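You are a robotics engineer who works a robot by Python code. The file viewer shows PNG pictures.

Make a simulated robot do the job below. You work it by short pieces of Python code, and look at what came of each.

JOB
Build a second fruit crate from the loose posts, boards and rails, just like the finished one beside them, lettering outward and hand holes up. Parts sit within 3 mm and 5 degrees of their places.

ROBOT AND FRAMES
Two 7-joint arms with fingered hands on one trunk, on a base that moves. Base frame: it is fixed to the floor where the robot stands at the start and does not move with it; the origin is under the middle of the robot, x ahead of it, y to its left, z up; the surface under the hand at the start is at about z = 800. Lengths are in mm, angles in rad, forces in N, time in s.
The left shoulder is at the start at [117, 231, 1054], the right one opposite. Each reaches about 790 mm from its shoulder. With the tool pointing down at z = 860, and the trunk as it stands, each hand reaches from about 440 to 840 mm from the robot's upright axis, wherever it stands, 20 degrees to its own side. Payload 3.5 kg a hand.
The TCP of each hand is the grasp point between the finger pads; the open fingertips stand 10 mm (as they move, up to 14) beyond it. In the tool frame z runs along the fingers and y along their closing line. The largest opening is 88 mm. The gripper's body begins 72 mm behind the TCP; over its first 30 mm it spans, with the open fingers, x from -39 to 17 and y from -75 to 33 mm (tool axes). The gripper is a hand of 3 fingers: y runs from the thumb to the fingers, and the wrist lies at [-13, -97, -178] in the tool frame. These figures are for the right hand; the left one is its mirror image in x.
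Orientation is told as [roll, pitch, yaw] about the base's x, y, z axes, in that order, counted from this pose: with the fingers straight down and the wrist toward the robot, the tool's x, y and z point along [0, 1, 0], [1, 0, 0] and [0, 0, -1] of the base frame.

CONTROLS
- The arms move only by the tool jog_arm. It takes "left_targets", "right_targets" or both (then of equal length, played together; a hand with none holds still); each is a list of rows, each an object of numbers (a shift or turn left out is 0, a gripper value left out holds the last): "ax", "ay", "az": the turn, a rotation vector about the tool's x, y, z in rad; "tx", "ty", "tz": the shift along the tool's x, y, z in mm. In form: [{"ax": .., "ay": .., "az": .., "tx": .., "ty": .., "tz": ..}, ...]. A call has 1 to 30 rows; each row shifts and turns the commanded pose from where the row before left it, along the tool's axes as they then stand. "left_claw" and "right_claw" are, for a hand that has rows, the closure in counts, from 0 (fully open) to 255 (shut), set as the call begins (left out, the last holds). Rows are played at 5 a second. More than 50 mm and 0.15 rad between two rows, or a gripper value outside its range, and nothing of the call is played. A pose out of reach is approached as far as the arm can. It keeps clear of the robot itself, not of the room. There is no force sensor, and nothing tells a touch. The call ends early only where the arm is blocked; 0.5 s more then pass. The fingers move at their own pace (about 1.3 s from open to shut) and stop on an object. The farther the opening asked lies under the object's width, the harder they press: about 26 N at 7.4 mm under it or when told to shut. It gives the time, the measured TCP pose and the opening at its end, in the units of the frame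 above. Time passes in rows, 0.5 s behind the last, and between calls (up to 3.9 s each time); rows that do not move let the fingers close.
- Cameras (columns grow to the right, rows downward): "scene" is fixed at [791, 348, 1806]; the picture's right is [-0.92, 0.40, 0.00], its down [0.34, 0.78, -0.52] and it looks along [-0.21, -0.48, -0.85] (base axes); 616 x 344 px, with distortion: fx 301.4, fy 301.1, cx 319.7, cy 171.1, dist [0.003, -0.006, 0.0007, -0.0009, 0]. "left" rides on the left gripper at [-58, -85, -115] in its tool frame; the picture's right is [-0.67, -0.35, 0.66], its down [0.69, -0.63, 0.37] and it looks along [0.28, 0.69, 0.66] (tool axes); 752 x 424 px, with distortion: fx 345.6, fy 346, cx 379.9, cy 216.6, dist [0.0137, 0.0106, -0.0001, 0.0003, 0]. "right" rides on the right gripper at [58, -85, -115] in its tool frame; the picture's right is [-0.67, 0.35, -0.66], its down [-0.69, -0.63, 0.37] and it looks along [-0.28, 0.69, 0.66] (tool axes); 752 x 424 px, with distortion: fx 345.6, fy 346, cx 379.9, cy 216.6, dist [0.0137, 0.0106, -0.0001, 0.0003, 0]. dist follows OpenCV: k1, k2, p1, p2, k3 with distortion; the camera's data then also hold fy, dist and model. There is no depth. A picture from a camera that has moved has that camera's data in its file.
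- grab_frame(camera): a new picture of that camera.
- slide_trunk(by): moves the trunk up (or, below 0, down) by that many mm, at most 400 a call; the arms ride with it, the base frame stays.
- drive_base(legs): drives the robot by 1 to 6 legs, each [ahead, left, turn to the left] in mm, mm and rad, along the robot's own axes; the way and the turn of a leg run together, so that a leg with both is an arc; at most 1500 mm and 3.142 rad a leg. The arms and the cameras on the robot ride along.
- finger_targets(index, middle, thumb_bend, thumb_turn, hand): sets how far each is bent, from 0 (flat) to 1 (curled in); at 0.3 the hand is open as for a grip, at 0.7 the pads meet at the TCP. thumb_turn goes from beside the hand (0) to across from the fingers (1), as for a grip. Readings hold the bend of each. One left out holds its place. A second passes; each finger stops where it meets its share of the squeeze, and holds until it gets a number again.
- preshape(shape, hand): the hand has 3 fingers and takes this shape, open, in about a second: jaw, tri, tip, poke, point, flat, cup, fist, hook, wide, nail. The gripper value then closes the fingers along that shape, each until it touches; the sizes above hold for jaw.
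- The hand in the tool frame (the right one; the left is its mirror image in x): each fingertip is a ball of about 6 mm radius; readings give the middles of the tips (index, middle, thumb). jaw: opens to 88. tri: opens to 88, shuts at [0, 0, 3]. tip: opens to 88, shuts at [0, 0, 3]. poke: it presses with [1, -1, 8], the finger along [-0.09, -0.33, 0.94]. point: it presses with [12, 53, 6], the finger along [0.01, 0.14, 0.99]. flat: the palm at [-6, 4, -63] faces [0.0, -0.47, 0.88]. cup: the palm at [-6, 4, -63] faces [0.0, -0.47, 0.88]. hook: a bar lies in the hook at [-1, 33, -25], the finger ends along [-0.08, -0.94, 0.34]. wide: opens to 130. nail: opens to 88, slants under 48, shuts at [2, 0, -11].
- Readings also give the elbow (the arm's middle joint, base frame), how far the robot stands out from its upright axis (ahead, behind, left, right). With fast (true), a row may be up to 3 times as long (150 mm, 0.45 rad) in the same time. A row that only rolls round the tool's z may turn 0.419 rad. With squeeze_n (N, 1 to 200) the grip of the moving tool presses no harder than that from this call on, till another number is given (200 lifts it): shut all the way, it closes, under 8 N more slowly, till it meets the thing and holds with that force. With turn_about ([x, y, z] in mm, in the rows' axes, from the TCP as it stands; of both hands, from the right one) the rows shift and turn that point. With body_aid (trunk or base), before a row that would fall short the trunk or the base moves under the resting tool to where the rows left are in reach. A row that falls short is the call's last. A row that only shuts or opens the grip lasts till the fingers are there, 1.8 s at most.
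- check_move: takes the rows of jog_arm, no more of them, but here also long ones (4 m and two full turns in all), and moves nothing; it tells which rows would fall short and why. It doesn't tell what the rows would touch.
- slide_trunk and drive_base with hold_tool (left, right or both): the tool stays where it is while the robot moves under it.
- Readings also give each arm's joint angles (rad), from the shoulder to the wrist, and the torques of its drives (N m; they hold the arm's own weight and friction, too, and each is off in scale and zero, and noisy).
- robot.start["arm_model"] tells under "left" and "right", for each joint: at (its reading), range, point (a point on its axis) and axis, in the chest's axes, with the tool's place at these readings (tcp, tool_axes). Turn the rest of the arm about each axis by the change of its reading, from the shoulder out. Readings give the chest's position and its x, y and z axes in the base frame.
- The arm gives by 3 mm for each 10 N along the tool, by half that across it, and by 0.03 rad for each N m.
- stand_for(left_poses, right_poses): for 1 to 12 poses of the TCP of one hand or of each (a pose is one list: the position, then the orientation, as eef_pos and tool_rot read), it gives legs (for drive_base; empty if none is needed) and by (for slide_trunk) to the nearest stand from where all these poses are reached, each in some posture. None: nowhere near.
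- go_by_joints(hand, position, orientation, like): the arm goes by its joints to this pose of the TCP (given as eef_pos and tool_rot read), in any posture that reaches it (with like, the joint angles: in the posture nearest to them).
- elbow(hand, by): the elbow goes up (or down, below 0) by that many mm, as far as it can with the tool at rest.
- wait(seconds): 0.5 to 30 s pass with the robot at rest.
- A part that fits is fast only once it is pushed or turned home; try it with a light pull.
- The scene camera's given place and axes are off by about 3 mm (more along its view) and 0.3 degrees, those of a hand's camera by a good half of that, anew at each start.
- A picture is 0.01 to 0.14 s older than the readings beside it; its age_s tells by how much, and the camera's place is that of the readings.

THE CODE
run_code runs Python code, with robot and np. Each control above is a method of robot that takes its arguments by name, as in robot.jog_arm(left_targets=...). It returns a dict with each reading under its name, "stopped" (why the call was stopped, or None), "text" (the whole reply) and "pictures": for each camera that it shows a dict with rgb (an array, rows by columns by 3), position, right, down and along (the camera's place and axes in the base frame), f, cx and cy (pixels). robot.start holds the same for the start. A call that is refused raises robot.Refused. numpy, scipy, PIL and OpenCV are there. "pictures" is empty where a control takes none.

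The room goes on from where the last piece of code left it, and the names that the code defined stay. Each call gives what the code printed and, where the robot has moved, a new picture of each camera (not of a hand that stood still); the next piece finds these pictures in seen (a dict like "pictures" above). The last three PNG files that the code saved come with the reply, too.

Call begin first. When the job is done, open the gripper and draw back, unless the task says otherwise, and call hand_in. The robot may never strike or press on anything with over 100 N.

Request:
begin()

```text
The code runs in /workdir/runs/start0.
t: 0.0
left_eef_pos: [465.7, 23.1, 1033.6]
left_tool_rot: [0.003, 0.002, -0.001]
left_opening: 87.7
left_shape: jaw
left_bend: [0.3, 0.3, 0.3, 0.97]
left_fingertips: [[-5.3, 49.3, 2.3], [8.3, 50.7, 2.6], [0.9, -50.5, 0.4]]
left_joint angles: [2.241, 0.908, -1.255, 2.051, 2.124, -2.004, 2.302]
left_joint torques: [9.74, 2.61, 5.1, -2.43, -0.19, -0.16, 0.02]
left_elbow: [368.2, 321.1, 1197.7]
right_eef_pos: [429.4, -376.4, 1067.1]
right_tool_rot: [0.0, 0.003, -0.001]
right_opening: 87.3
right_shape: jaw
right_bend: [0.3, 0.3, 0.3, 0.97]
right_fingertips: [[4.5, 48.7, 2.4], [-8.5, 50.6, 2.5], [0.0, -49.9, 0.4]]
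right_joint angles: [1.157, 2.33, -0.522, 2.119, 2.372, -1.241, 0.815]
right_joint torques: [2.96, 5.49, 4.45, -3.47, -0.12, 0.32, 0.01]
right_elbow: [58.6, -478.5, 1207.0]
trunk travel left (down, up): [-125.0, 330.0]
robot x, y, heading: [-1.8, -0.6, -0.0]
stands out: [531.0, 238.0, 377.0, 558.0]
chest position: [59.4, -1.5, 1038.1]
chest axes: [[0.9586, 0.0003, -0.2847], [0.0, 1.0, 0.0011], [0.2847, -0.0011, 0.9586]]
at 0 s; pictures: scene, right, left
```

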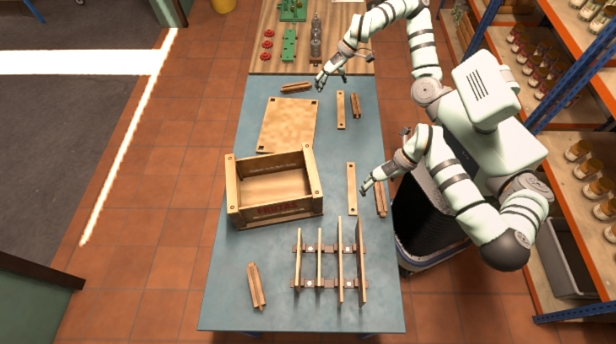

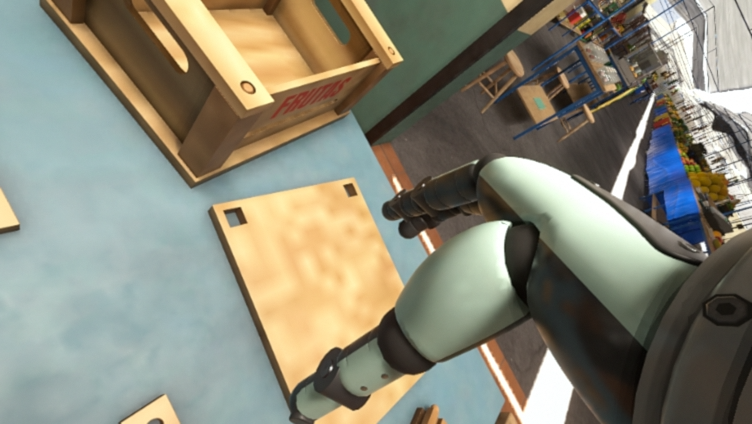

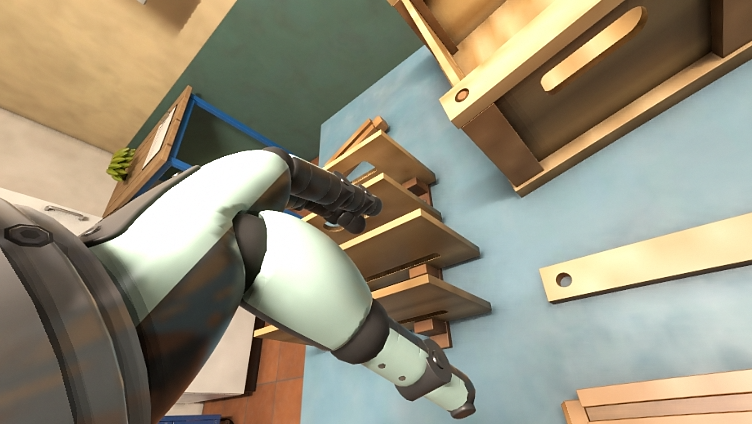

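```python
import numpy as np, cv2, json
from PIL import Image
print(robot.start.keys())
for k,v in robot.start['pictures'].items():
    print(k,{kk:(vv if kk!='rgb' else vv.shape) for kk,vv in v.items()})
print(robot.start['arm_model'])
sc=robot.start['pictures']['scene']['rgb']
im=Image.fromarray(sc).crop((190,60,420,344)).resize((230*5,284*5),Image.BICUBIC); im.save('s.png')
import os; print(os.getcwd(), os.listdir('.'))
```

```text
dict_keys(['stopped', 'text', 't', 'left_eef_pos', 'left_tool_rot', 'left_opening', 'left_shape', 'left_bend', 'left_fingertips', 'left_joint angles', 'left_joint torques', 'left_elbow', 'right_eef_pos', 'right_tool_rot', 'right_opening', 'right_shape', 'right_bend', 'right_fingertips', 'right_joint angles', 'right_joint torques', 'right_elbow', 'trunk travel left (down, up)', 'robot x, y, heading', 'stands out', 'chest position', 'chest axes', 'pictures', 'arm_model'])
scene {'position': array([ 791.,  348., 1806.]), 'right': array([-0.9174,  0.398 ,  0.    ]), 'down': array([ 0.3393,  0.782 , -0.5228]), 'along': array([-0.2081, -0.4796, -0.8525]), 'f': 301.4, 'cx': 319.7, 'cy': 171.1, 'fy': 301.1, 'dist': array([ 0.003 , -0.006 ,  0.0007, -0.0009,  0.    ]), 'model': 'radial', 'age_s': 0.104, 'rgb': (344, 616, 3)}
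right {'position': array([ 344.9, -318.4, 1182.5]), 'right': array([ 0.3484, -0.6717,  0.6538]), 'down': array([-0.6305, -0.684 , -0.3668]), 'along': array([ 0.6935, -0.2844, -0.6618]), 'f': 345.6, 'cx': 379.9, 'cy': 216.6, 'fy': 346.0, 'dist': array([ 0.0137,  0.0106, -0.0001,  0.0003,  0.    ]), 'model': 'radial', 'age_s': 0.032, 'rgb': (424, 752, 3)}
left {'position': array([ 382. ,  -35.1, 1149. ]), 'right': array([-0.3496, -0.6692, -0.6557]), 'down': array([-0.6294,  0.6863, -0.3646]), 'along': array([ 0.694 ,  0.2852, -0.6611]), 'f': 345.6, 'cx': 379.9, 'cy': 216.6, 'fy': 346.0, 'dist': array([ 0.0137,  0.0106, -0.0001,  0.0003,  0.    ]), 'model': 'radial', 'age_s': 0.05, 'rgb': (424, 752, 3)}
{'left': {'at': [2.2417, 0.9067, -1.25524, 2.05041, 2.12424, -2.00294, 2.30191], 'range': [[-1.15192, 2.96706], [-0.40143, 2.56563], [-2.56563, 2.56563], [0.03491, 2.51327], [-2.86234, 2.86234], [-2.86234, 2.86234], [-3.00197, 3.00197]], 'point': [[36.3, 174.2, 0.3], [51.8, 232.0, 31.1], [109.7, 267.7, 90.6], [251.6, 324.3, 238.7], [262.7, 231.1, 258.5], [244.8, 37.5, 255.5], [289.1, 37.5, 222.9]], 'axis': [[0.0007, -0.9557, -0.2945], [-0.6243, -0.2305, 0.7464], [-0.6414, -0.3943, -0.6582], [0.7319, -0.057, -0.679], [0.0917, 0.9957, 0.0153], [-0.7846, 0.5781, -0.224], [-0.8058, 0.001, 0.5922]], 'slides': [False, False, False, False, False, False, False], 'tcp': [388.7, 24.6, 113.0], 'tool_axes': [[0.0003, 1.0, -0.0014], [0.9579, 0.0001, 0.2871], [0.2871, -0.0014, -0.9579]]}, 'right': {'at': [1.15768, 2.32967, -0.5222, 2.11918, 2.37155, -1.24075, 0.81455], 'range': [[-1.15192, 2.96706], [-0.40143, 2.56563], [-2.56563, 2.56563], [0.03491, 2.51327], [-2.86234, 2.86234], [-2.86234, 2.86234], [-3.00197, 3.00197]], 'point': [[36.1, -171.9, 0.6], [54.3, -235.7, 12.1], [17.5, -308.3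, 51.4], [-46.6, -478.5, 161.8], [33.2, -462.7, 212.8], [199.8, -386.1, 277.4], [244.1, -386.1, 244.8]], 'axis': [[-0.0013, -0.955, 0.2965], [-0.3986, -0.2715, -0.876], [-0.4075, -0.8033, 0.4343], [-0.5133, 0.5948, 0.6186], [0.857, 0.3939, 0.3323], [0.7755, -0.5951, 0.2108], [0.8056, -0.0006, -0.5925]], 'slides': [False, False, False, False, False, False, False], 'tcp': [343.6, -373.5, 134.8], 'tool_axes': [[0.0011, 1.0, 0.0005], [0.958, -0.0012, 0.2868], [0.2868, 0.0001, -0.958]]}}
/workdir/runs/start0 ['now.json', '.link', '.new', '.mark', 's.png', '.shown', 'printed.txt', 'pics']
at 0 s; pictures: s.png
```

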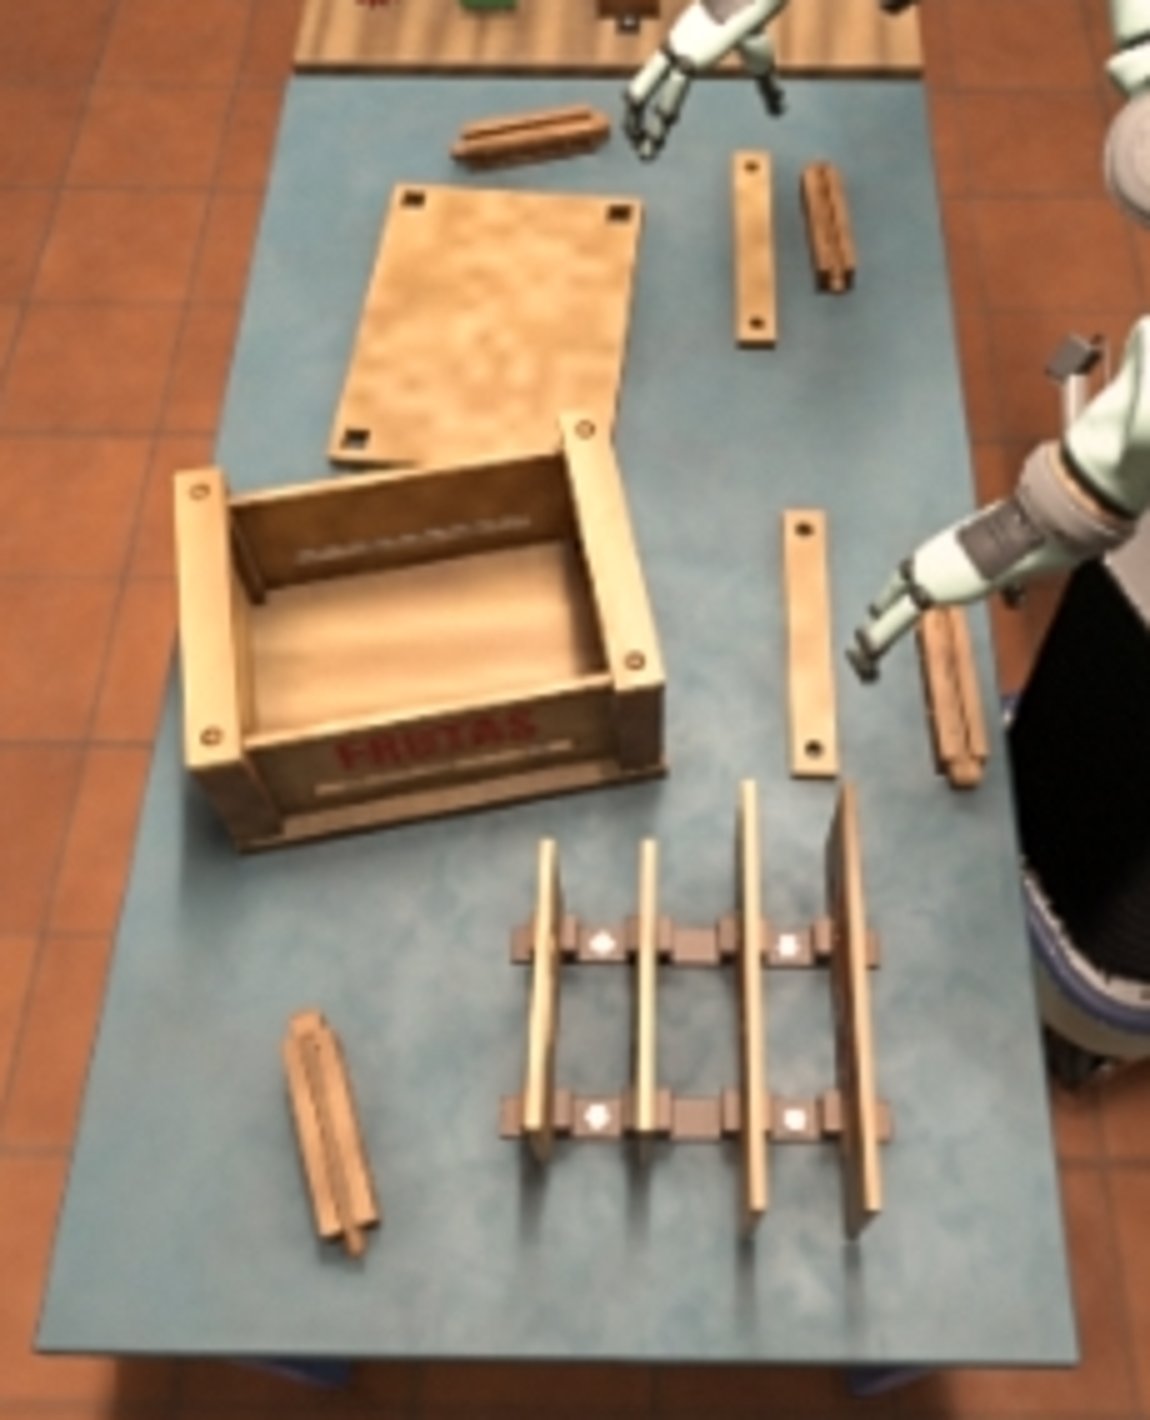

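```python
lib = r'''
import numpy as np, cv2, time
from PIL import Image, ImageDraw
from scipy.spatial.transform import Rotation as Rot
np.set_printoptions(precision=3, suppress=True, linewidth=160)
def camR(p): 
    M=np.stack([p['right'],p['down'],p['along']]); U,S,Vt=np.linalg.svd(M); return U@Vt
def camK(p): return np.array([[p['f'],0,p['cx']],[0,p.get('fy',p['f']),p['cy']],[0,0,1.]])
def proj(p,X):
    X=np.asarray(X,float); sh=X.shape[:-1]; X=X.reshape(-1,3)
    c=(X-p['position'])@camR(p).T
    z=np.where(c[:,2]>1e-3,c[:,2],np.nan)
    x=c[:,0]/z; y=c[:,1]/z; k1,k2,p1,p2,k3=p['dist']; r2=x*x+y*y
    r2=np.where(r2<4,r2,np.nan)
    d=1+k1*r2+k2*r2*r2+k3*r2**3
    xd=x*d+2*p1*x*y+p2*(r2+2*x*x); yd=y*d+p1*(r2+2*y*y)+2*p2*x*y
    return np.stack([p['f']*xd+p['cx'],p['fy']*yd+p['cy']],-1).reshape(sh+(2,))
def ray(p,uv):
    uv=np.asarray(uv,float).reshape(-1,1,2)
    n=cv2.undistortPoints(uv,camK(p),np.asarray(p['dist'],float)).reshape(-1,2)
    d=np.c_[n,np.ones(len(n))]@camR(p)
    return d/np.linalg.norm(d,axis=1,keepdims=True)
def onz(p,uv,z):
    d=ray(p,uv); t=(z-p['position'][2])/d[:,2]
    r=p['position']+d*t[:,None]
    return r[0] if np.ndim(uv)==1 else r
def tri(obs):
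    A=np.zeros((3,3));b=np.zeros(3)
    for p,uv in obs:
        d=ray(p,uv)[0]; M=np.eye(3)-np.outer(d,d); A+=M; b+=M@p['position']
    X=np.linalg.solve(A,b)
    return X,[np.round(proj(p,X)-np.array(uv),1) for p,uv in obs]
def warp(p,O,U,V,ur,vr,s=2.0):
    us=np.arange(ur[0],ur[1],1/s); vs=np.arange(vr[0],vr[1],1/s)
    uu,vv=np.meshgrid(us,vs)
    X=np.asarray(O,float)+uu[...,None]*np.asarray(U,float)+vv[...,None]*np.asarray(V,float)
    m=np.nan_to_num(proj(p,X),nan=-100).astype(np.float32)
    return cv2.remap(p['rgb'],m[...,0],m[...,1],cv2.INTER_CUBIC)
def ortho(p,z,xr,yr,s=2.0,grid=50,name=None,lines=True):
    # picture: up = +x, left = +y
    im=warp(p,[xr[1],yr[1],z],[0,-1,0],[-1,0,0],(0,yr[1]-yr[0]),(0,xr[1]-xr[0]),s)
    im=Image.fromarray(im); d=ImageDraw.Draw(im,'RGBA')
    if grid:
        for x in np.arange(np.ceil(xr[0]/grid)*grid,xr[1],grid):
            r=(xr[1]-x)*s; d.line([(0,r),(im.width if lines else 10,r)],fill=(0,255,255,70)); d.text((2,r),'%d'%x,fill=(255,255,0))
        for y in np.arange(np.ceil(yr[0]/grid)*grid,yr[1],grid):
            c=(yr[1]-y)*s; d.line([(c,0),(c,im.height if lines else 10)],fill=(0,255,255,70)); d.text((c+2,2),'%d'%y,fill=(255,255,0))
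    if name: im.save(name)
    return im
def crop(p,box,s=4,name=None,grid=20,pts=None,segs=None,gamma=1.0):
    rgb=p['rgb'] if isinstance(p,dict) else p
    x0,y0,x1,y1=box
    if gamma!=1: rgb=(255*(rgb/255.)**gamma).astype(np.uint8)
    im=Image.fromarray(rgb).crop(box).resize((int((x1-x0)*s),int((y1-y0)*s)),Image.BICUBIC)
    d=ImageDraw.Draw(im,'RGBA')
    f=lambda u,v:((u-x0+.5)*s,(v-y0+.5)*s)
    if grid:
        for x in range(int(np.ceil(x0/grid)*grid),x1,grid):
            c=f(x,0)[0]; d.line([(c,0),(c,8)],fill=(255,255,0)); d.text((c+2,8),str(x),fill=(255,255,0))
        for y in range(int(np.ceil(y0/grid)*grid),y1,grid):
            r=f(0,y)[1]; d.line([(0,r),(8,r)],fill=(255,255,0)); d.text((10,r-4),str(y),fill=(255,255,0))
        for x in range(int(np.ceil(x0/grid)*grid),x1,grid):
            for y in range(int(np.ceil(y0/grid)*grid),y1,grid):
                c,r=f(x,y); d.ellipse([c-1,r-1,c+1,r+1],fill=(0,255,255,200))
    if pts is not None:
        for u,v in np.reshape(pts,(-1,2)):
            if np.isfinite(u): c,r=f(u,v); d.line([(c-4,r),(c+4,r)],fill=(255,0,255)); d.line([(c,r-4),(c,r+4)],fill=(255,0,255))
    if segs is not None:
        for a,b in segs:
            q=proj(p,np.linspace(a,b,8))
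            if np.isfinite(q).all(): d.line([f(*x) for x in q],fill=(0,255,0,200),width=1)
    if name: im.save(name)
    return im
R0=np.array([[0,1,0],[1,0,0],[0,0,-1.]]).T
def rpy2R(r): return Rot.from_euler('xyz',r).as_matrix()@R0
def R2rpy(R): return Rot.from_matrix(R@R0.T).as_euler('xyz')
def Rz(a): return Rot.from_euler('z',a).as_matrix()
def Rax(ax,a): ax=np.asarray(ax,float); return Rot.from_rotvec(ax/np.linalg.norm(ax)*a).as_matrix()
def unit(v): v=np.asarray(v,float); return v/np.linalg.norm(v)
D=np.pi/180
'''
open('lib.py','w').write(lib); exec(lib)
P0=robot.start['pictures']
ortho(P0['scene'],800,(150,1100),(-750,650),s=1.0,name='o.png')
crop(P0['right'],(0,0,752,424),s=2,name='r.png',grid=50)
crop(P0['left'],(0,0,752,424),s=2,name='l.png',grid=50)
print(open('now.json').read()[:300]); print(os.listdir('pics'))
```

```text
{"scene": "pics/001_scene", "right": "pics/001_right", "left": "pics/001_left"}
['001_scene.png', '001_right.png', '000_scene.png', '000_left.json', '001_right.json', '000_left.png', '000_scene.json', '000_right.png', '001_left.png', '001_left.json', '001_scene.json', '000_right.json']
at 0 s; pictures: o.png, r.png, l.png
```

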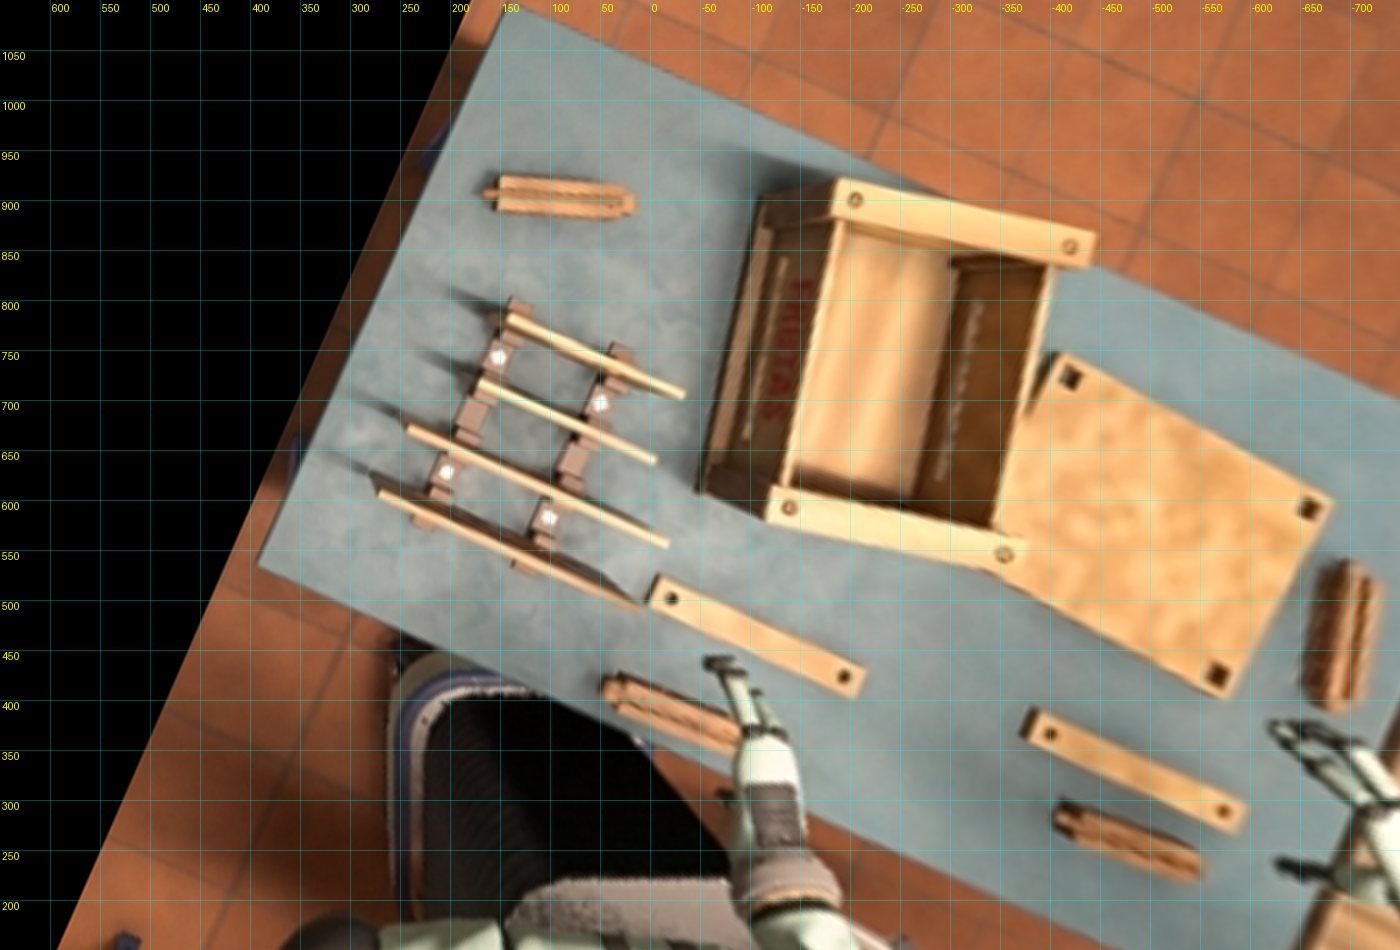

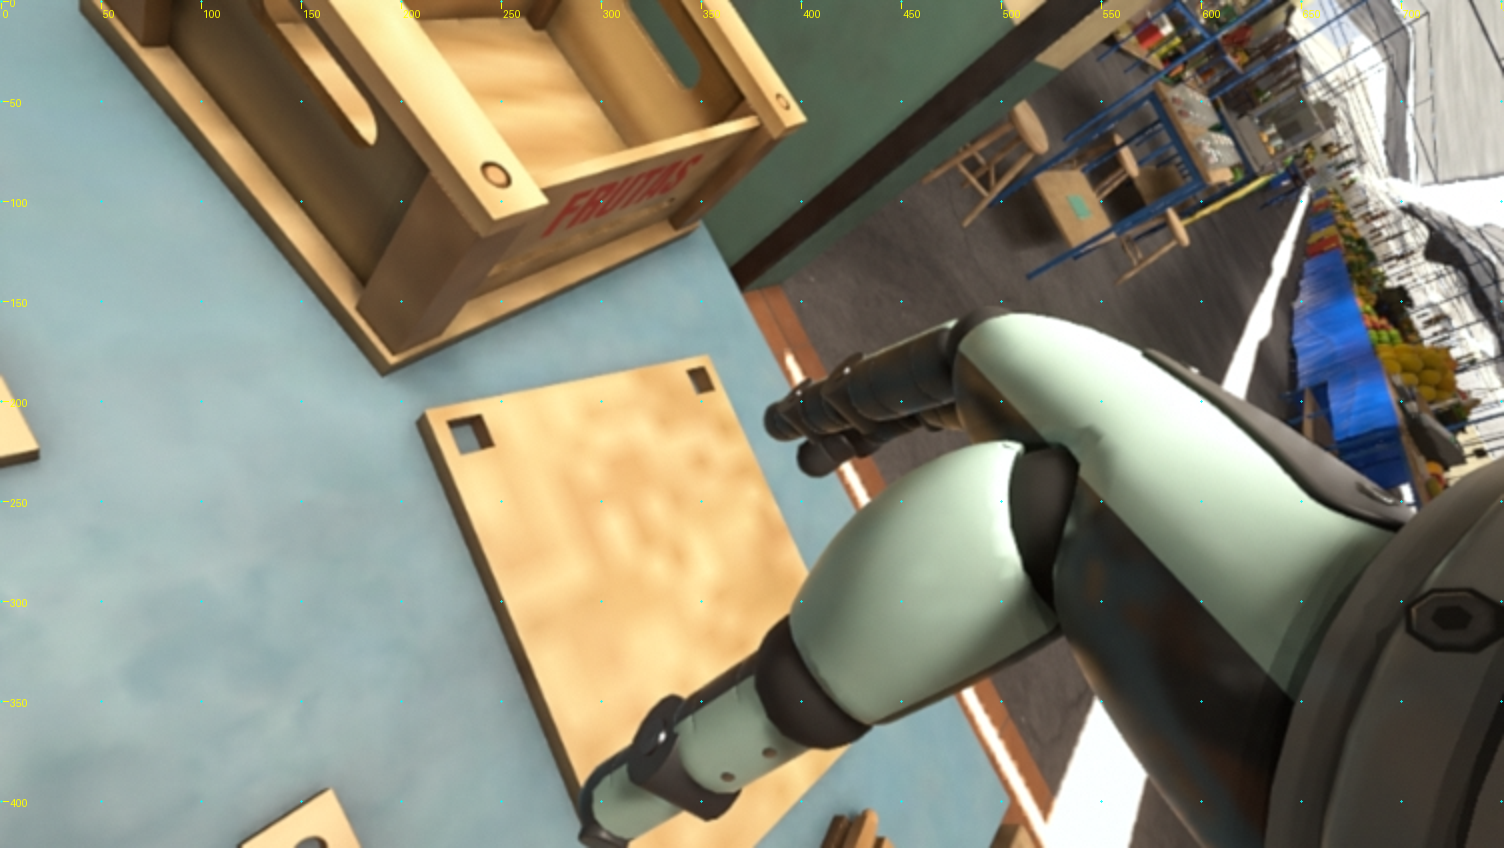

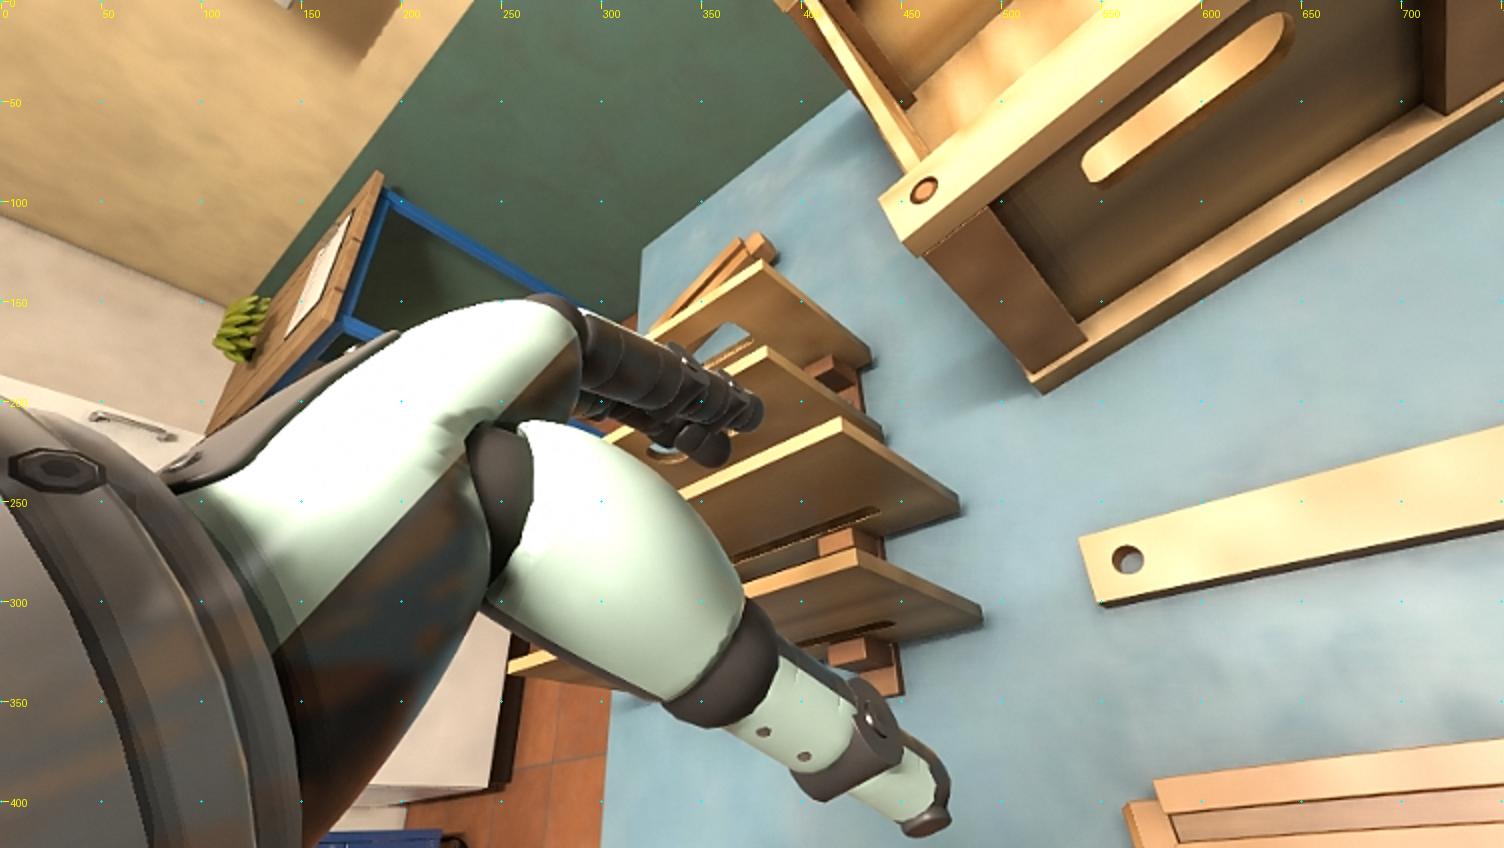

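```python
S,Rc,Lc=P0['scene'],P0['right'],P0['left']
def sp(c,r): return (190+c/5-0.4,60+r/5-0.4)
def hp(c,r): return (c/2-0.25,r/2-0.25)
# plate far-left corner, hole
print(tri([(S,sp(332,456)),(Rc,hp(708,356))]))
print(tri([(S,sp(355,438)),(Rc,hp(700,380))]))
# crate pegs
print(tri([(S,sp(585,429)),(Rc,hp(495,174))]))
print(tri([(S,sp(199,490)),(Rc,hp(783,101))]))
print(tri([(S,sp(634,660)),(Lc,hp(924,190))]))
# rail hole
print(tri([(S,sp(814,748)),(Lc,hp(1127,560))]))
# table corner
print(tri([(S,sp(35,1350)),(Lc,hp(643,248))]))
for c,r in [(35,1350),(1077,1362),(295,75),(922,78)]: print(onz(S,sp(c,r),800))
ortho(S,0,(-1200,1200),(-1500,900),s=0.5,grid=100,name='o.png')
crop(S,(360,0,616,344),s=4,name='s.png',gamma=0.7)
```

```text
(array([ 746.711, -402.072,  815.469]), [array([-0.4, -0.5]), array([-1.6, -0.2])])
(array([ 723.65 , -409.955,  814.843]), [array([-0.1, -0.1]), array([-0.3, -0. ])])
(array([ 582.554, -249.696,  950.48 ]), [array([-0.2, -0.1]), array([-1. , -0.1])])
(array([ 844.251, -306.989,  951.136]), [array([-0.2, -0.3]), array([-0.8, -0.1])])
(array([622.433, -67.582, 950.086]), [array([-0.1, -0.1]), array([-0.2,  0.5])])
(array([505.257, -16.976, 813.639]), [array([-0.1, -0.1]), array([-0.1,  0.5])])
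(array([1101.557,  136.608,  794.075]), [array([-0.9, -1.1]), array([-0.5,  1.9])])
[1097.907  141.824  800.   ]
[536.064 392.975 800.   ]
[ 643.214 -862.389  800.   ]
[  84.423 -615.84   800.   ]
at 0 s; pictures: o.png, s.png
```

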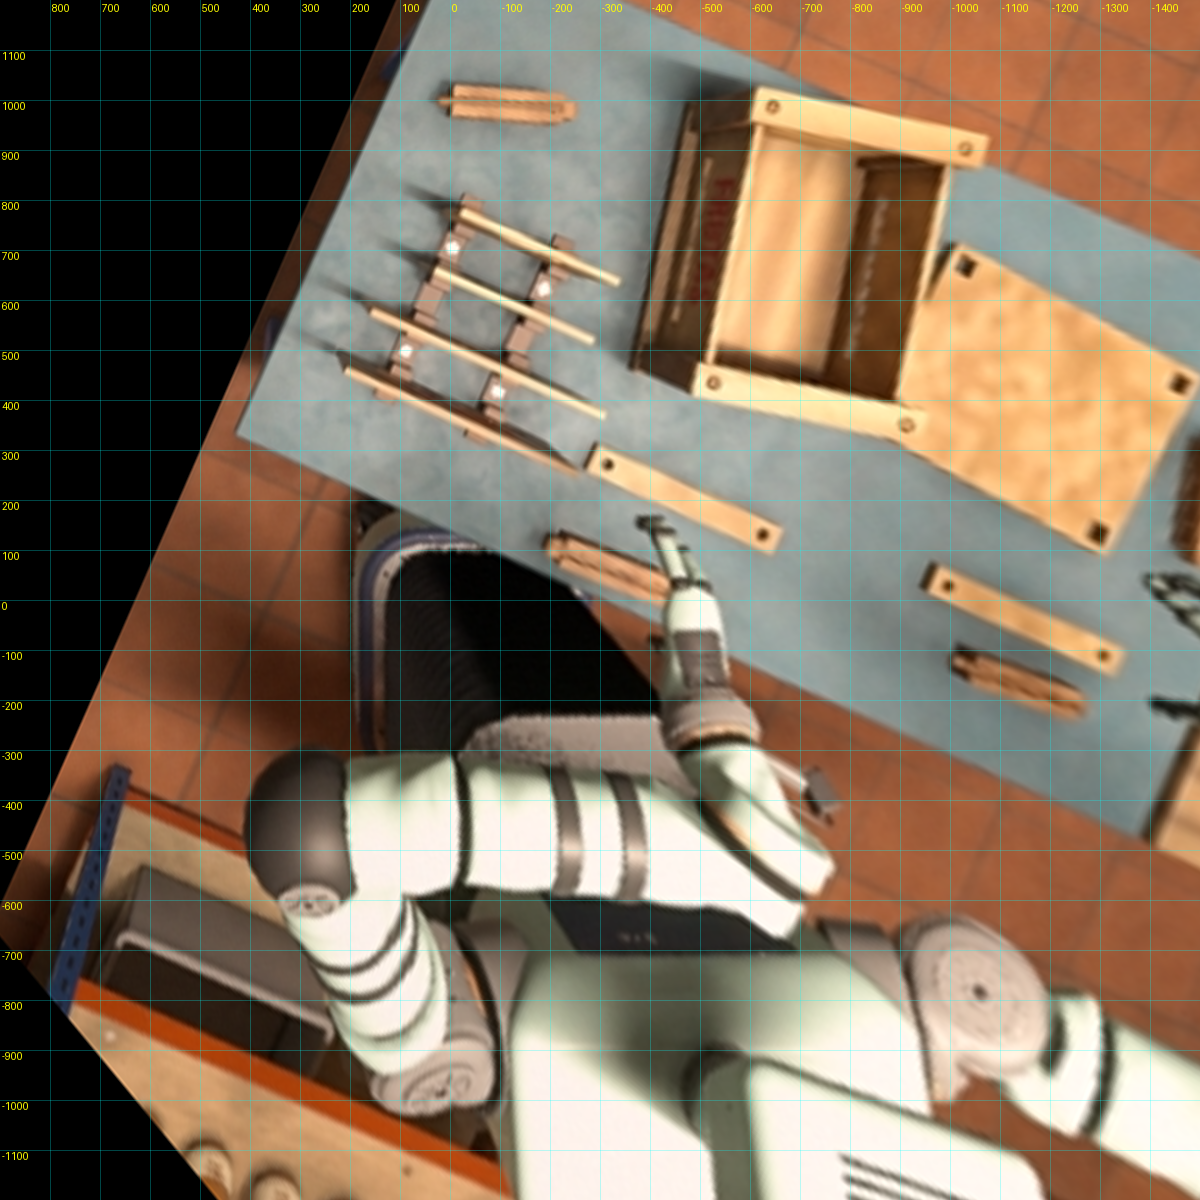

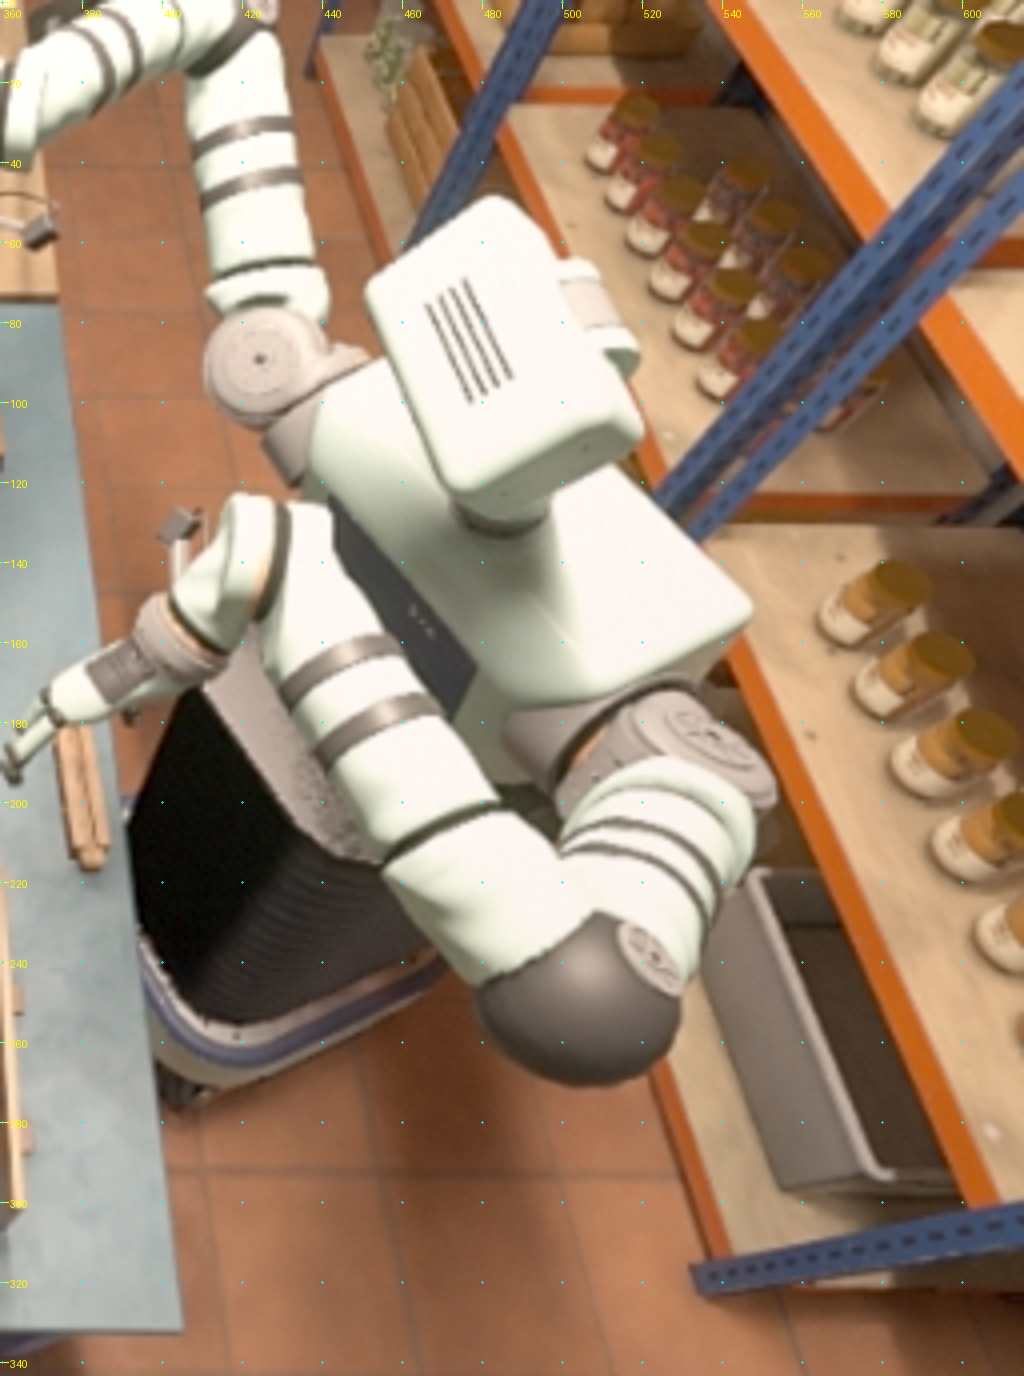

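```python
lib2 = r'''
TH=24.1*D; WB=Rz(TH)   # W = WB @ base
def picW(p):
    q=dict(p)
    for k in ('position','right','down','along'): q[k]=WB@np.asarray(p[k],float)
    return q
class G: pass
if 'g' not in globals():
    g=G(); g.st=dict(robot.start); g.cmd={}; g.pics={}; g.log=[]
def upd(r):
    for k,v in r.items():
        if k!='pictures': g.st[k]=v
    if r.get('stopped'): print('STOPPED:',r['stopped'])
    return r
def pose(h): return WB@np.array(g.st[h+'_eef_pos'],float), WB@rpy2R(g.st[h+'_tool_rot'])
def base():
    x,y,a=g.st['robot x, y, heading']; p=WB@np.array([x,y,0.]); return np.array([p[0],p[1],a+TH])
def sync(h=None):
    for k in ([h] if h else ['left','right']): g.cmd[k]=pose(k)
def snap(cam,key=None):
    r=robot.grab_frame(camera=cam); upd(r); p=picW(r['pictures'][cam]); p['cam']=cam
    p['tcp']={h:pose(h) for h in ('left','right')}
    if key: g.pics[key]=p
    return p
def rows_to(P,R,P1,R1,mm=30,rad=0.12,n=None):
    rv=Rot.from_matrix(R.T@R1).as_rotvec()
    if n is None: n=max(1,int(np.ceil(max(np.linalg.norm(P1-P)/mm,np.linalg.norm(rv)/rad)-1e-9)))
    rows=[];Rk=R
    for i in range(n):
        t=Rk.T@((P1-P)/n); a=rv/n
        rows.append(dict(tx=float(t[0]),ty=float(t[1]),tz=float(t[2]),ax=float(a[0]),ay=float(a[1]),az=float(a[2])))
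        Rk=Rk@Rot.from_rotvec(a).as_matrix()
    return rows
def path_rows(h,wps,mm=30,rad=0.12):
    P,R=g.cmd[h]; rows=[]
    for P1,R1 in wps:
        P1=P if P1 is None else np.asarray(P1,float); R1=R if R1 is None else R1
        rows+=rows_to(P,R,P1,R1,mm,rad); P,R=P1,R1
    return rows,P,R
def err(h):
    P,R=pose(h); Pc,Rc=g.cmd[h]
    return P-Pc, Rot.from_matrix(R@Rc.T).as_rotvec()/D
def show(h):
    P,R=pose(h); e=err(h)
    print(h,'P',P.round(1),'err',e[0].round(1),e[1].round(2),'open',g.st[h+'_opening'],'elb',(WB@np.array(g.st[h+'_elbow'])).round(0),'q',np.round(g.st[h+'_joint angles'],2))
def check(h,wps):
    rows,P,R=path_rows(h,wps,1e4,0.6)
    r=robot.check_move(**{h+'_targets':rows}); return r['text']
def path(h,wps,mm=30,rad=0.12,claw=None,quiet=False,**kw):
    rows,P,R=path_rows(h,wps,mm,rad)
    for i in range(0,len(rows),30):
        a={h+'_targets':rows[i:i+30]}; a.update(kw)
        if claw is not None: a[h+'_claw']=int(claw)
        r=upd(robot.jog_arm(**a))
        if r.get('stopped'):
            print(r['text'][:400]); sync(h); show(h); raise RuntimeError('stopped')
    g.cmd[h]=(P,R)
    if not quiet: show(h)
    return r
def move(h,P=None,R=None,**kw): return path(h,[(P,R)],**kw)
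def rel(h,d,**kw): return move(h,g.cmd[h][0]+np.asarray(d,float),None,**kw)
def grip(h,claw,n=1,**kw):
    r=upd(robot.jog_arm(**{h+'_targets':[dict(tx=0)]*n,h+'_claw':int(claw)},**kw))
    print(h,'open',g.st[h+'_opening'],'tips',g.st[h+'_fingertips'],'bend',g.st[h+'_bend']); return r
def gbj(h,P,R,like=None):
    a=dict(hand=h,position=[float(x) for x in WB.T@np.asarray(P,float)],orientation=[float(x) for x in R2rpy(WB.T@R)])
    if like is not None: a['like']=[float(x) for x in like]
    r=upd(robot.go_by_joints(**a)); g.cmd[h]=(np.asarray(P,float),R); show(h); return r
def trunk(by,**kw):
    r=upd(robot.slide_trunk(by=float(by),**kw)); sync(); print('trunk',g.st['trunk travel left (down, up)'],'chest',WB@np.array(g.st['chest position'])); return r
def drive(x,y,a=0.,**kw):
    b=base(); d=Rz(-b[2])@np.array([x-b[0],y-b[1],0])
    legs=[]
    if abs(a-b[2])>0.03:
        if np.hypot(*d[:2])>3: legs.append([float(d[0]),float(d[1]),0.])
        legs.append([0.,0.,float(a-b[2])])
    else: legs=[[float(d[0]),float(d[1]),float(a-b[2])]]
    r=upd(robot.drive_base(legs=legs,**kw)); sync(); print('base',base()); return r
def tool(yaw=0,pitch=0,roll=0):
    # degrees, W frame
    return Rot.from_euler('xyz',[roll,pitch,yaw],degrees=True).as_matrix()@R0
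# kinematics
AM=robot.start['arm_model']
def _rot(ax,a):
    K=np.array([[0,-ax[2],ax[1]],[ax[2],0,-ax[0]],[-ax[1],ax[0],0]]); return np.eye(3)+np.sin(a)*K+(1-np.cos(a))*K@K
KM={h:dict(at=np.array(AM[h]['at']),rg=np.array(AM[h]['range']),pt=np.array(AM[h]['point']),ax=np.array([unit(a) for a in AM[h]['axis']]),tcp=np.array(AM[h]['tcp']),R=np.array(AM[h]['tool_axes']).T) for h in AM}
def chest(): return WB@np.array(g.st['chest position'],float), WB@np.array(g.st['chest axes'],float).T
def fk(h,q,C=None):
    m=KM[h]; t,R=chest() if C is None else C; pts=[];axs=[]
    for i in range(7):
        pts.append(R@m['pt'][i]+t); axs.append(R@m['ax'][i])
        Ri=_rot(m['ax'][i],q[i]-m['at'][i]); t=t+R@(m['pt'][i]-Ri@m['pt'][i]); R=R@Ri
    return R@m['tcp']+t,R@m['R'],np.array(pts),np.array(axs)
def ik(h,P,R,q0,C=None,it=80,center=0.0):
    m=KM[h]; q=np.array(q0,float); lo,hi=m['rg'].T; C=chest() if C is None else C
    for k in range(it):
        p,r,pts,axs=fk(h,q,C)
        e=np.r_[(P-p)/300,Rot.from_matrix(R@r.T).as_rotvec()]
        ne=np.linalg.norm(e)
        if ne<3e-4 and (center==0 or k>25): return q,True
        J=np.vstack([np.cross(axs,p-pts).T/300,axs.T])
        Ji=J.T@np.linalg.inv(J@J.T+(1e-4+0.02*ne*ne)*np.eye(6)); dq=Ji@e
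        if center and k<25:
            z=(q-(lo+hi)/2)/((hi-lo)/2); dq+=(np.eye(7)-Ji@J)@(-center*z**5)
        s=np.abs(dq).max()
        if s>0.4: dq*=0.4/s
        q=np.clip(q+dq,lo+0.03,hi-0.03)
    return q,False
def margin(h,q): lo,hi=KM[h]['rg'].T; return np.minimum(q-lo,hi-q).min()
def iks(h,P,R,C=None,n=12,seed=0):
    rng=np.random.default_rng(seed); lo,hi=KM[h]['rg'].T; out=[]
    for k in range(n):
        q0=np.array(g.st[h+'_joint angles']) if k==0 else rng.uniform(lo,hi)
        q,ok=ik(h,np.asarray(P,float),R,q0,C,center=0.3)
        if ok and not any(np.abs(q-o).max()<0.3 for o in out): out.append(q)
    return sorted(out,key=lambda q:-margin(h,q))
'''
open('lib2.py','w').write(lib2); exec(lib2)
sync()
for k in P0: g.pics['0'+k]=picW(P0[k])
for h in ('left','right'):
    p,r,pts,axs=fk(h,g.st[h+'_joint angles']); print(p-pose(h)[0], np.linalg.norm(np.diff(pts,axis=0),axis=1))
trunk(150); print(g.st['chest axes'],g.st['stands out'])
drive(0,0,0)
show('left');show('right'); print(g.st['text'])
ortho(snap('scene','s1'),803,(250,1000),(-600,650),s=1.1,name='o.png')
```

```text
[-1.377  0.002  2.197] [ 67.302  90.37  212.769  95.925 194.449  55.001]
[-2.631  0.219  1.914] [ 67.335  90.386 212.758  96.012 194.408  55.001]
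trunk [-275.0, 180.0] chest [   0.716   -2.09  1198.1  ]
[[0.9959, 0.0002, -0.0907], [0.0, 1.0, 0.0013], [0.0907, -0.0013, 0.9959]] [533.0, 230.0, 371.0, 561.0]
base [-3.168  0.226 -0.005]
left P [ 467.9   20.7 1183.6] err [0. 0. 0.] [0. 0. 0.] open 87.7 elb [ 294.  312. 1394.] q [ 2.18  0.85 -1.55  1.88  1.96 -1.6   2.  ]
right P [ 428.9 -377.5 1215.8] err [0. 0. 0.] [0. 0. 0.] open 87.4 elb [  59. -483. 1375.] q [ 0.26  2.19  0.08  1.94  2.26 -1.17  0.83]
t: 3.9
left_eef_pos: [435.6, -172.2, 1183.6]
left_tool_rot: [0.004, 0.001, -0.422]
left_opening: 87.7
left_shape: jaw
left_bend: [0.3, 0.3, 0.3, 0.97]
left_fingertips: [[-5.3, 49.3, 2.3], [8.3, 50.7, 2.6], [0.9, -50.5, 0.4]]
left_joint angles: [2.18, 0.852, -1.552, 1.876, 1.963, -1.6, 1.998]
left_joint torques: [9.82, 3.51, 5.03, -2.95, -0.18, -0.1, -0.02]
left_elbow: [395.8, 164.8, 1393.6]
right_eef_pos: [237.4, -519.7, 1215.8]
right_tool_rot: [0.002, -0.001, -0.427]
right_opening: 87.4
right_shape: jaw
right_bend: [0.3, 0.3, 0.3, 0.97]
right_fingertips: [[4.5, 48.7, 2.4], [-8.5, 50.6, 2.5], [0.0, -49.9, 0.4]]
right_joint angles: [0.264, 2.192, 0.084, 1.936, 2.262, -1.166, 0.829]
right_joint torques: [4.78, 8.22, 5.29, -3.34, -0.08, 0.42, -0.01]
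right_elbow: [-143.3, -465.3, 1375.1]
trunk travel left (down, up): [-274.0, 181.0]
robot x, y, heading: [-2.8, 1.5, -0.426]
stands out: [531.0, 261.0, 370.0, 562.0]
chest position: [-1.8, -0.8, 1198.9]
chest axes: [[0.9082, -0.4087, -0.0896], [0.4105, 0.9118, 0.0021], [0.0809, -0.0387, 0.996]]
at 4 s; pictures: scene, right, left, o.png
```

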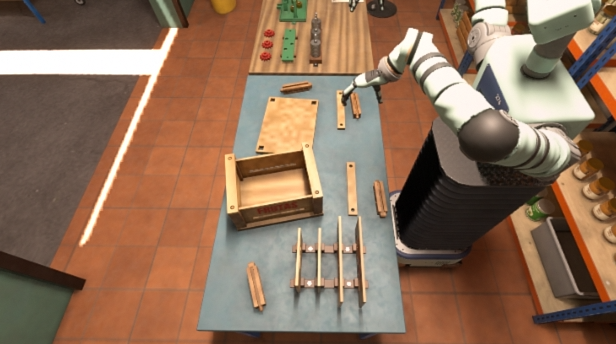

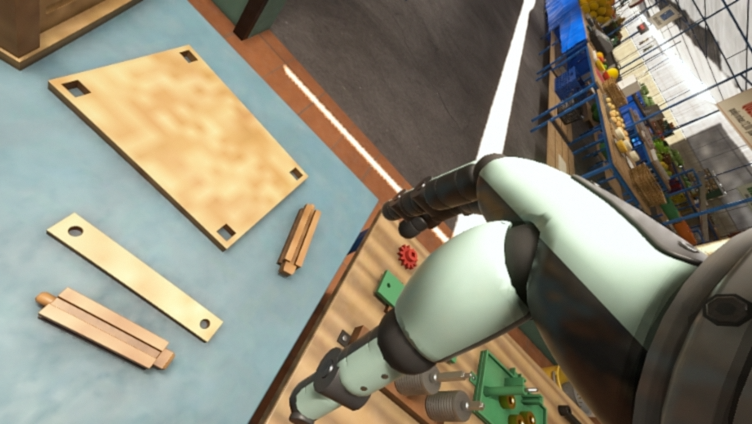

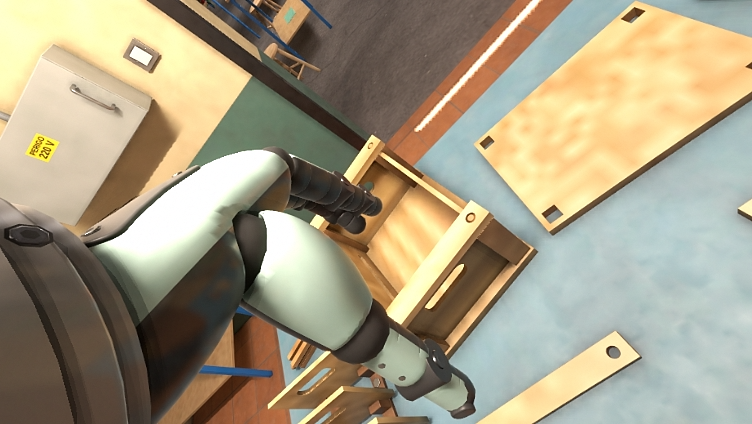

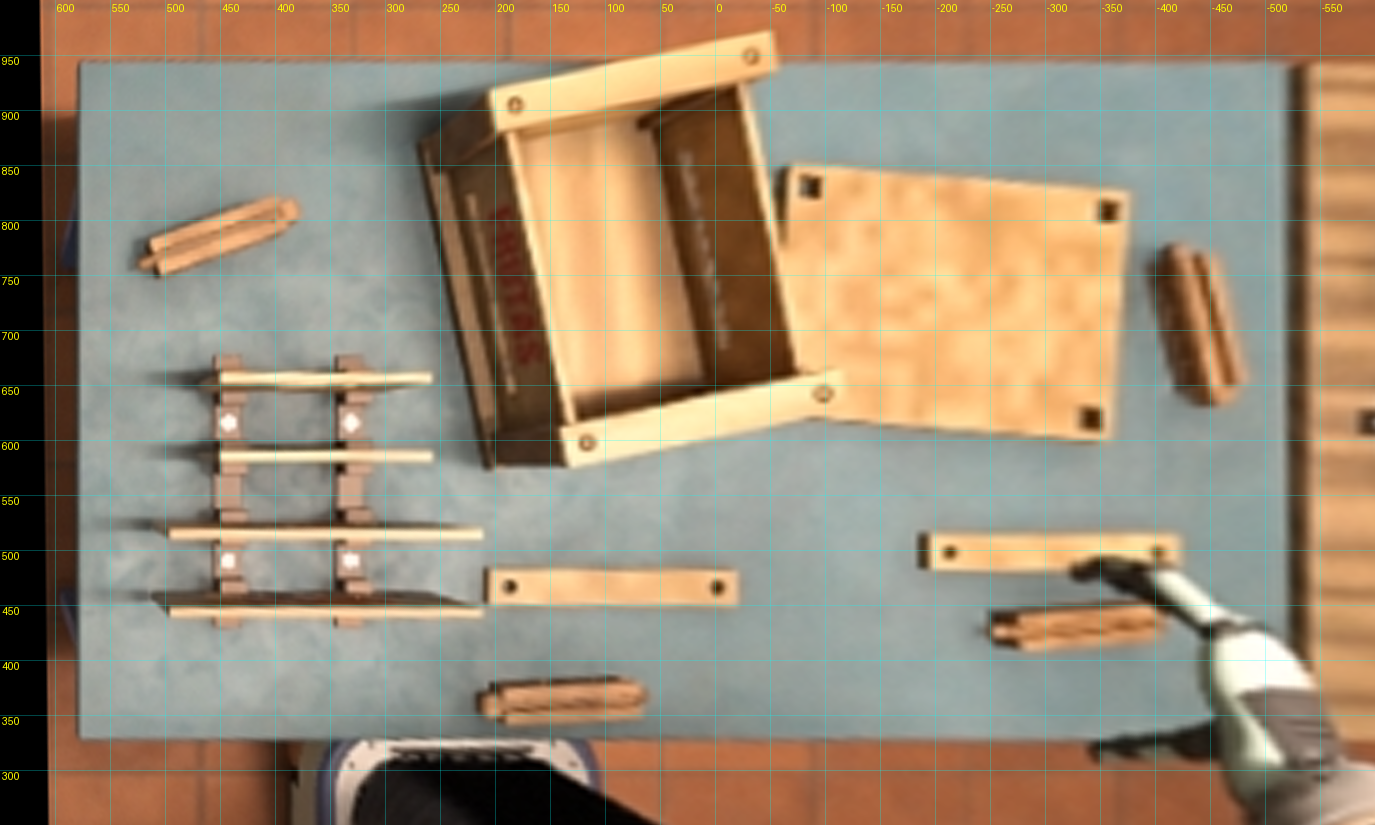

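```python
lib3=r'''
def camtool(h):
    p=g.pics['0'+h]; P=WB@np.array(robot.start[h+'_eef_pos']); R=WB@rpy2R(robot.start[h+'_tool_rot'])
    return R.T@(p['position']-P), camR(p)@R
CT={h:camtool(h) for h in ('left','right')}
def vcam(h,P,R):
    p=dict(g.pics['0'+h]); c,M=CT[h]; p['position']=P+R@c; M=M@R.T
    p['right'],p['down'],p['along']=M; return p
def lookpos(h,X,dist,R,uv=None):
    if uv is None: uv=(200,230) if h=='right' else (560,230)
    p=vcam(h,np.zeros(3),R); d=ray(p,uv)[0]
    return np.asarray(X,float)-d*dist-p['position']
def full(p,name,s=2,**kw): return crop(p,(0,0,p['rgb'].shape[1],p['rgb'].shape[0]),s=s,name=name,grid=50,**kw)
def around(p,X,w=100,h=None,s=None,name=None,**kw):
    u,v=proj(p,np.asarray(X,float)); h=h or w; s=s or 500/w
    return crop(p,(int(u-w),int(v-h),int(u+w),int(v+h)),s=s,name=name,**kw)
def hcat(ims,name):
    W=sum(i.width for i in ims); H=max(i.height for i in ims); o=Image.new('RGB',(W,H)); x=0
    for i in ims: o.paste(i,(x,0)); x+=i.width
    if name: o.save(name)
    return o
def vcat(ims,name):
    W=max(i.width for i in ims); H=sum(i.height for i in ims); o=Image.new('RGB',(W,H)); y=0
    for i in ims: o.paste(i,(0,y)); y+=i.height
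    if name: o.save(name)
    return o
'''
open('lib3.py','w').write(lib3); exec(lib3)
print(CT)
snap('right','r1');snap('left','l1')
R=tool(0)
P=lookpos('right',[450,-320,820],290,R,(170,290)); print(P)
print(check('right',[(P,R)]))
move('right',P,R)
p=snap('right','r2'); full(p,'r.png')
```

```text
{'left': (array([ -57.938,  -83.872, -115.407]), array([[-0.671, -0.348,  0.654],
       [ 0.684, -0.629,  0.368],
       [ 0.284,  0.695,  0.661]])), 'right': (array([  57.915,  -84.904, -115.146]), array([[-0.671,  0.347, -0.655],
       [-0.685, -0.629,  0.369],
       [-0.284,  0.696,  0.66 ]]))}
[ 448.406 -372.298  981.597]
every row is in reach
right fingertips at the last pose, as now bent (base frame): [[304.0, -536.0, 982.0], [299.0, -549.0, 981.0], [212.0, -501.0, 983.0]]
right P [ 447.3 -372.3  984.2] err [-1.1 -0.   2.6] [0.11 0.23 0.21] open 87.6 elb [ 146. -471. 1349.] q [-0.73  2.3   0.37  2.04  1.15 -0.46  1.42]
at 7 s; pictures: scene, right, r.png
```

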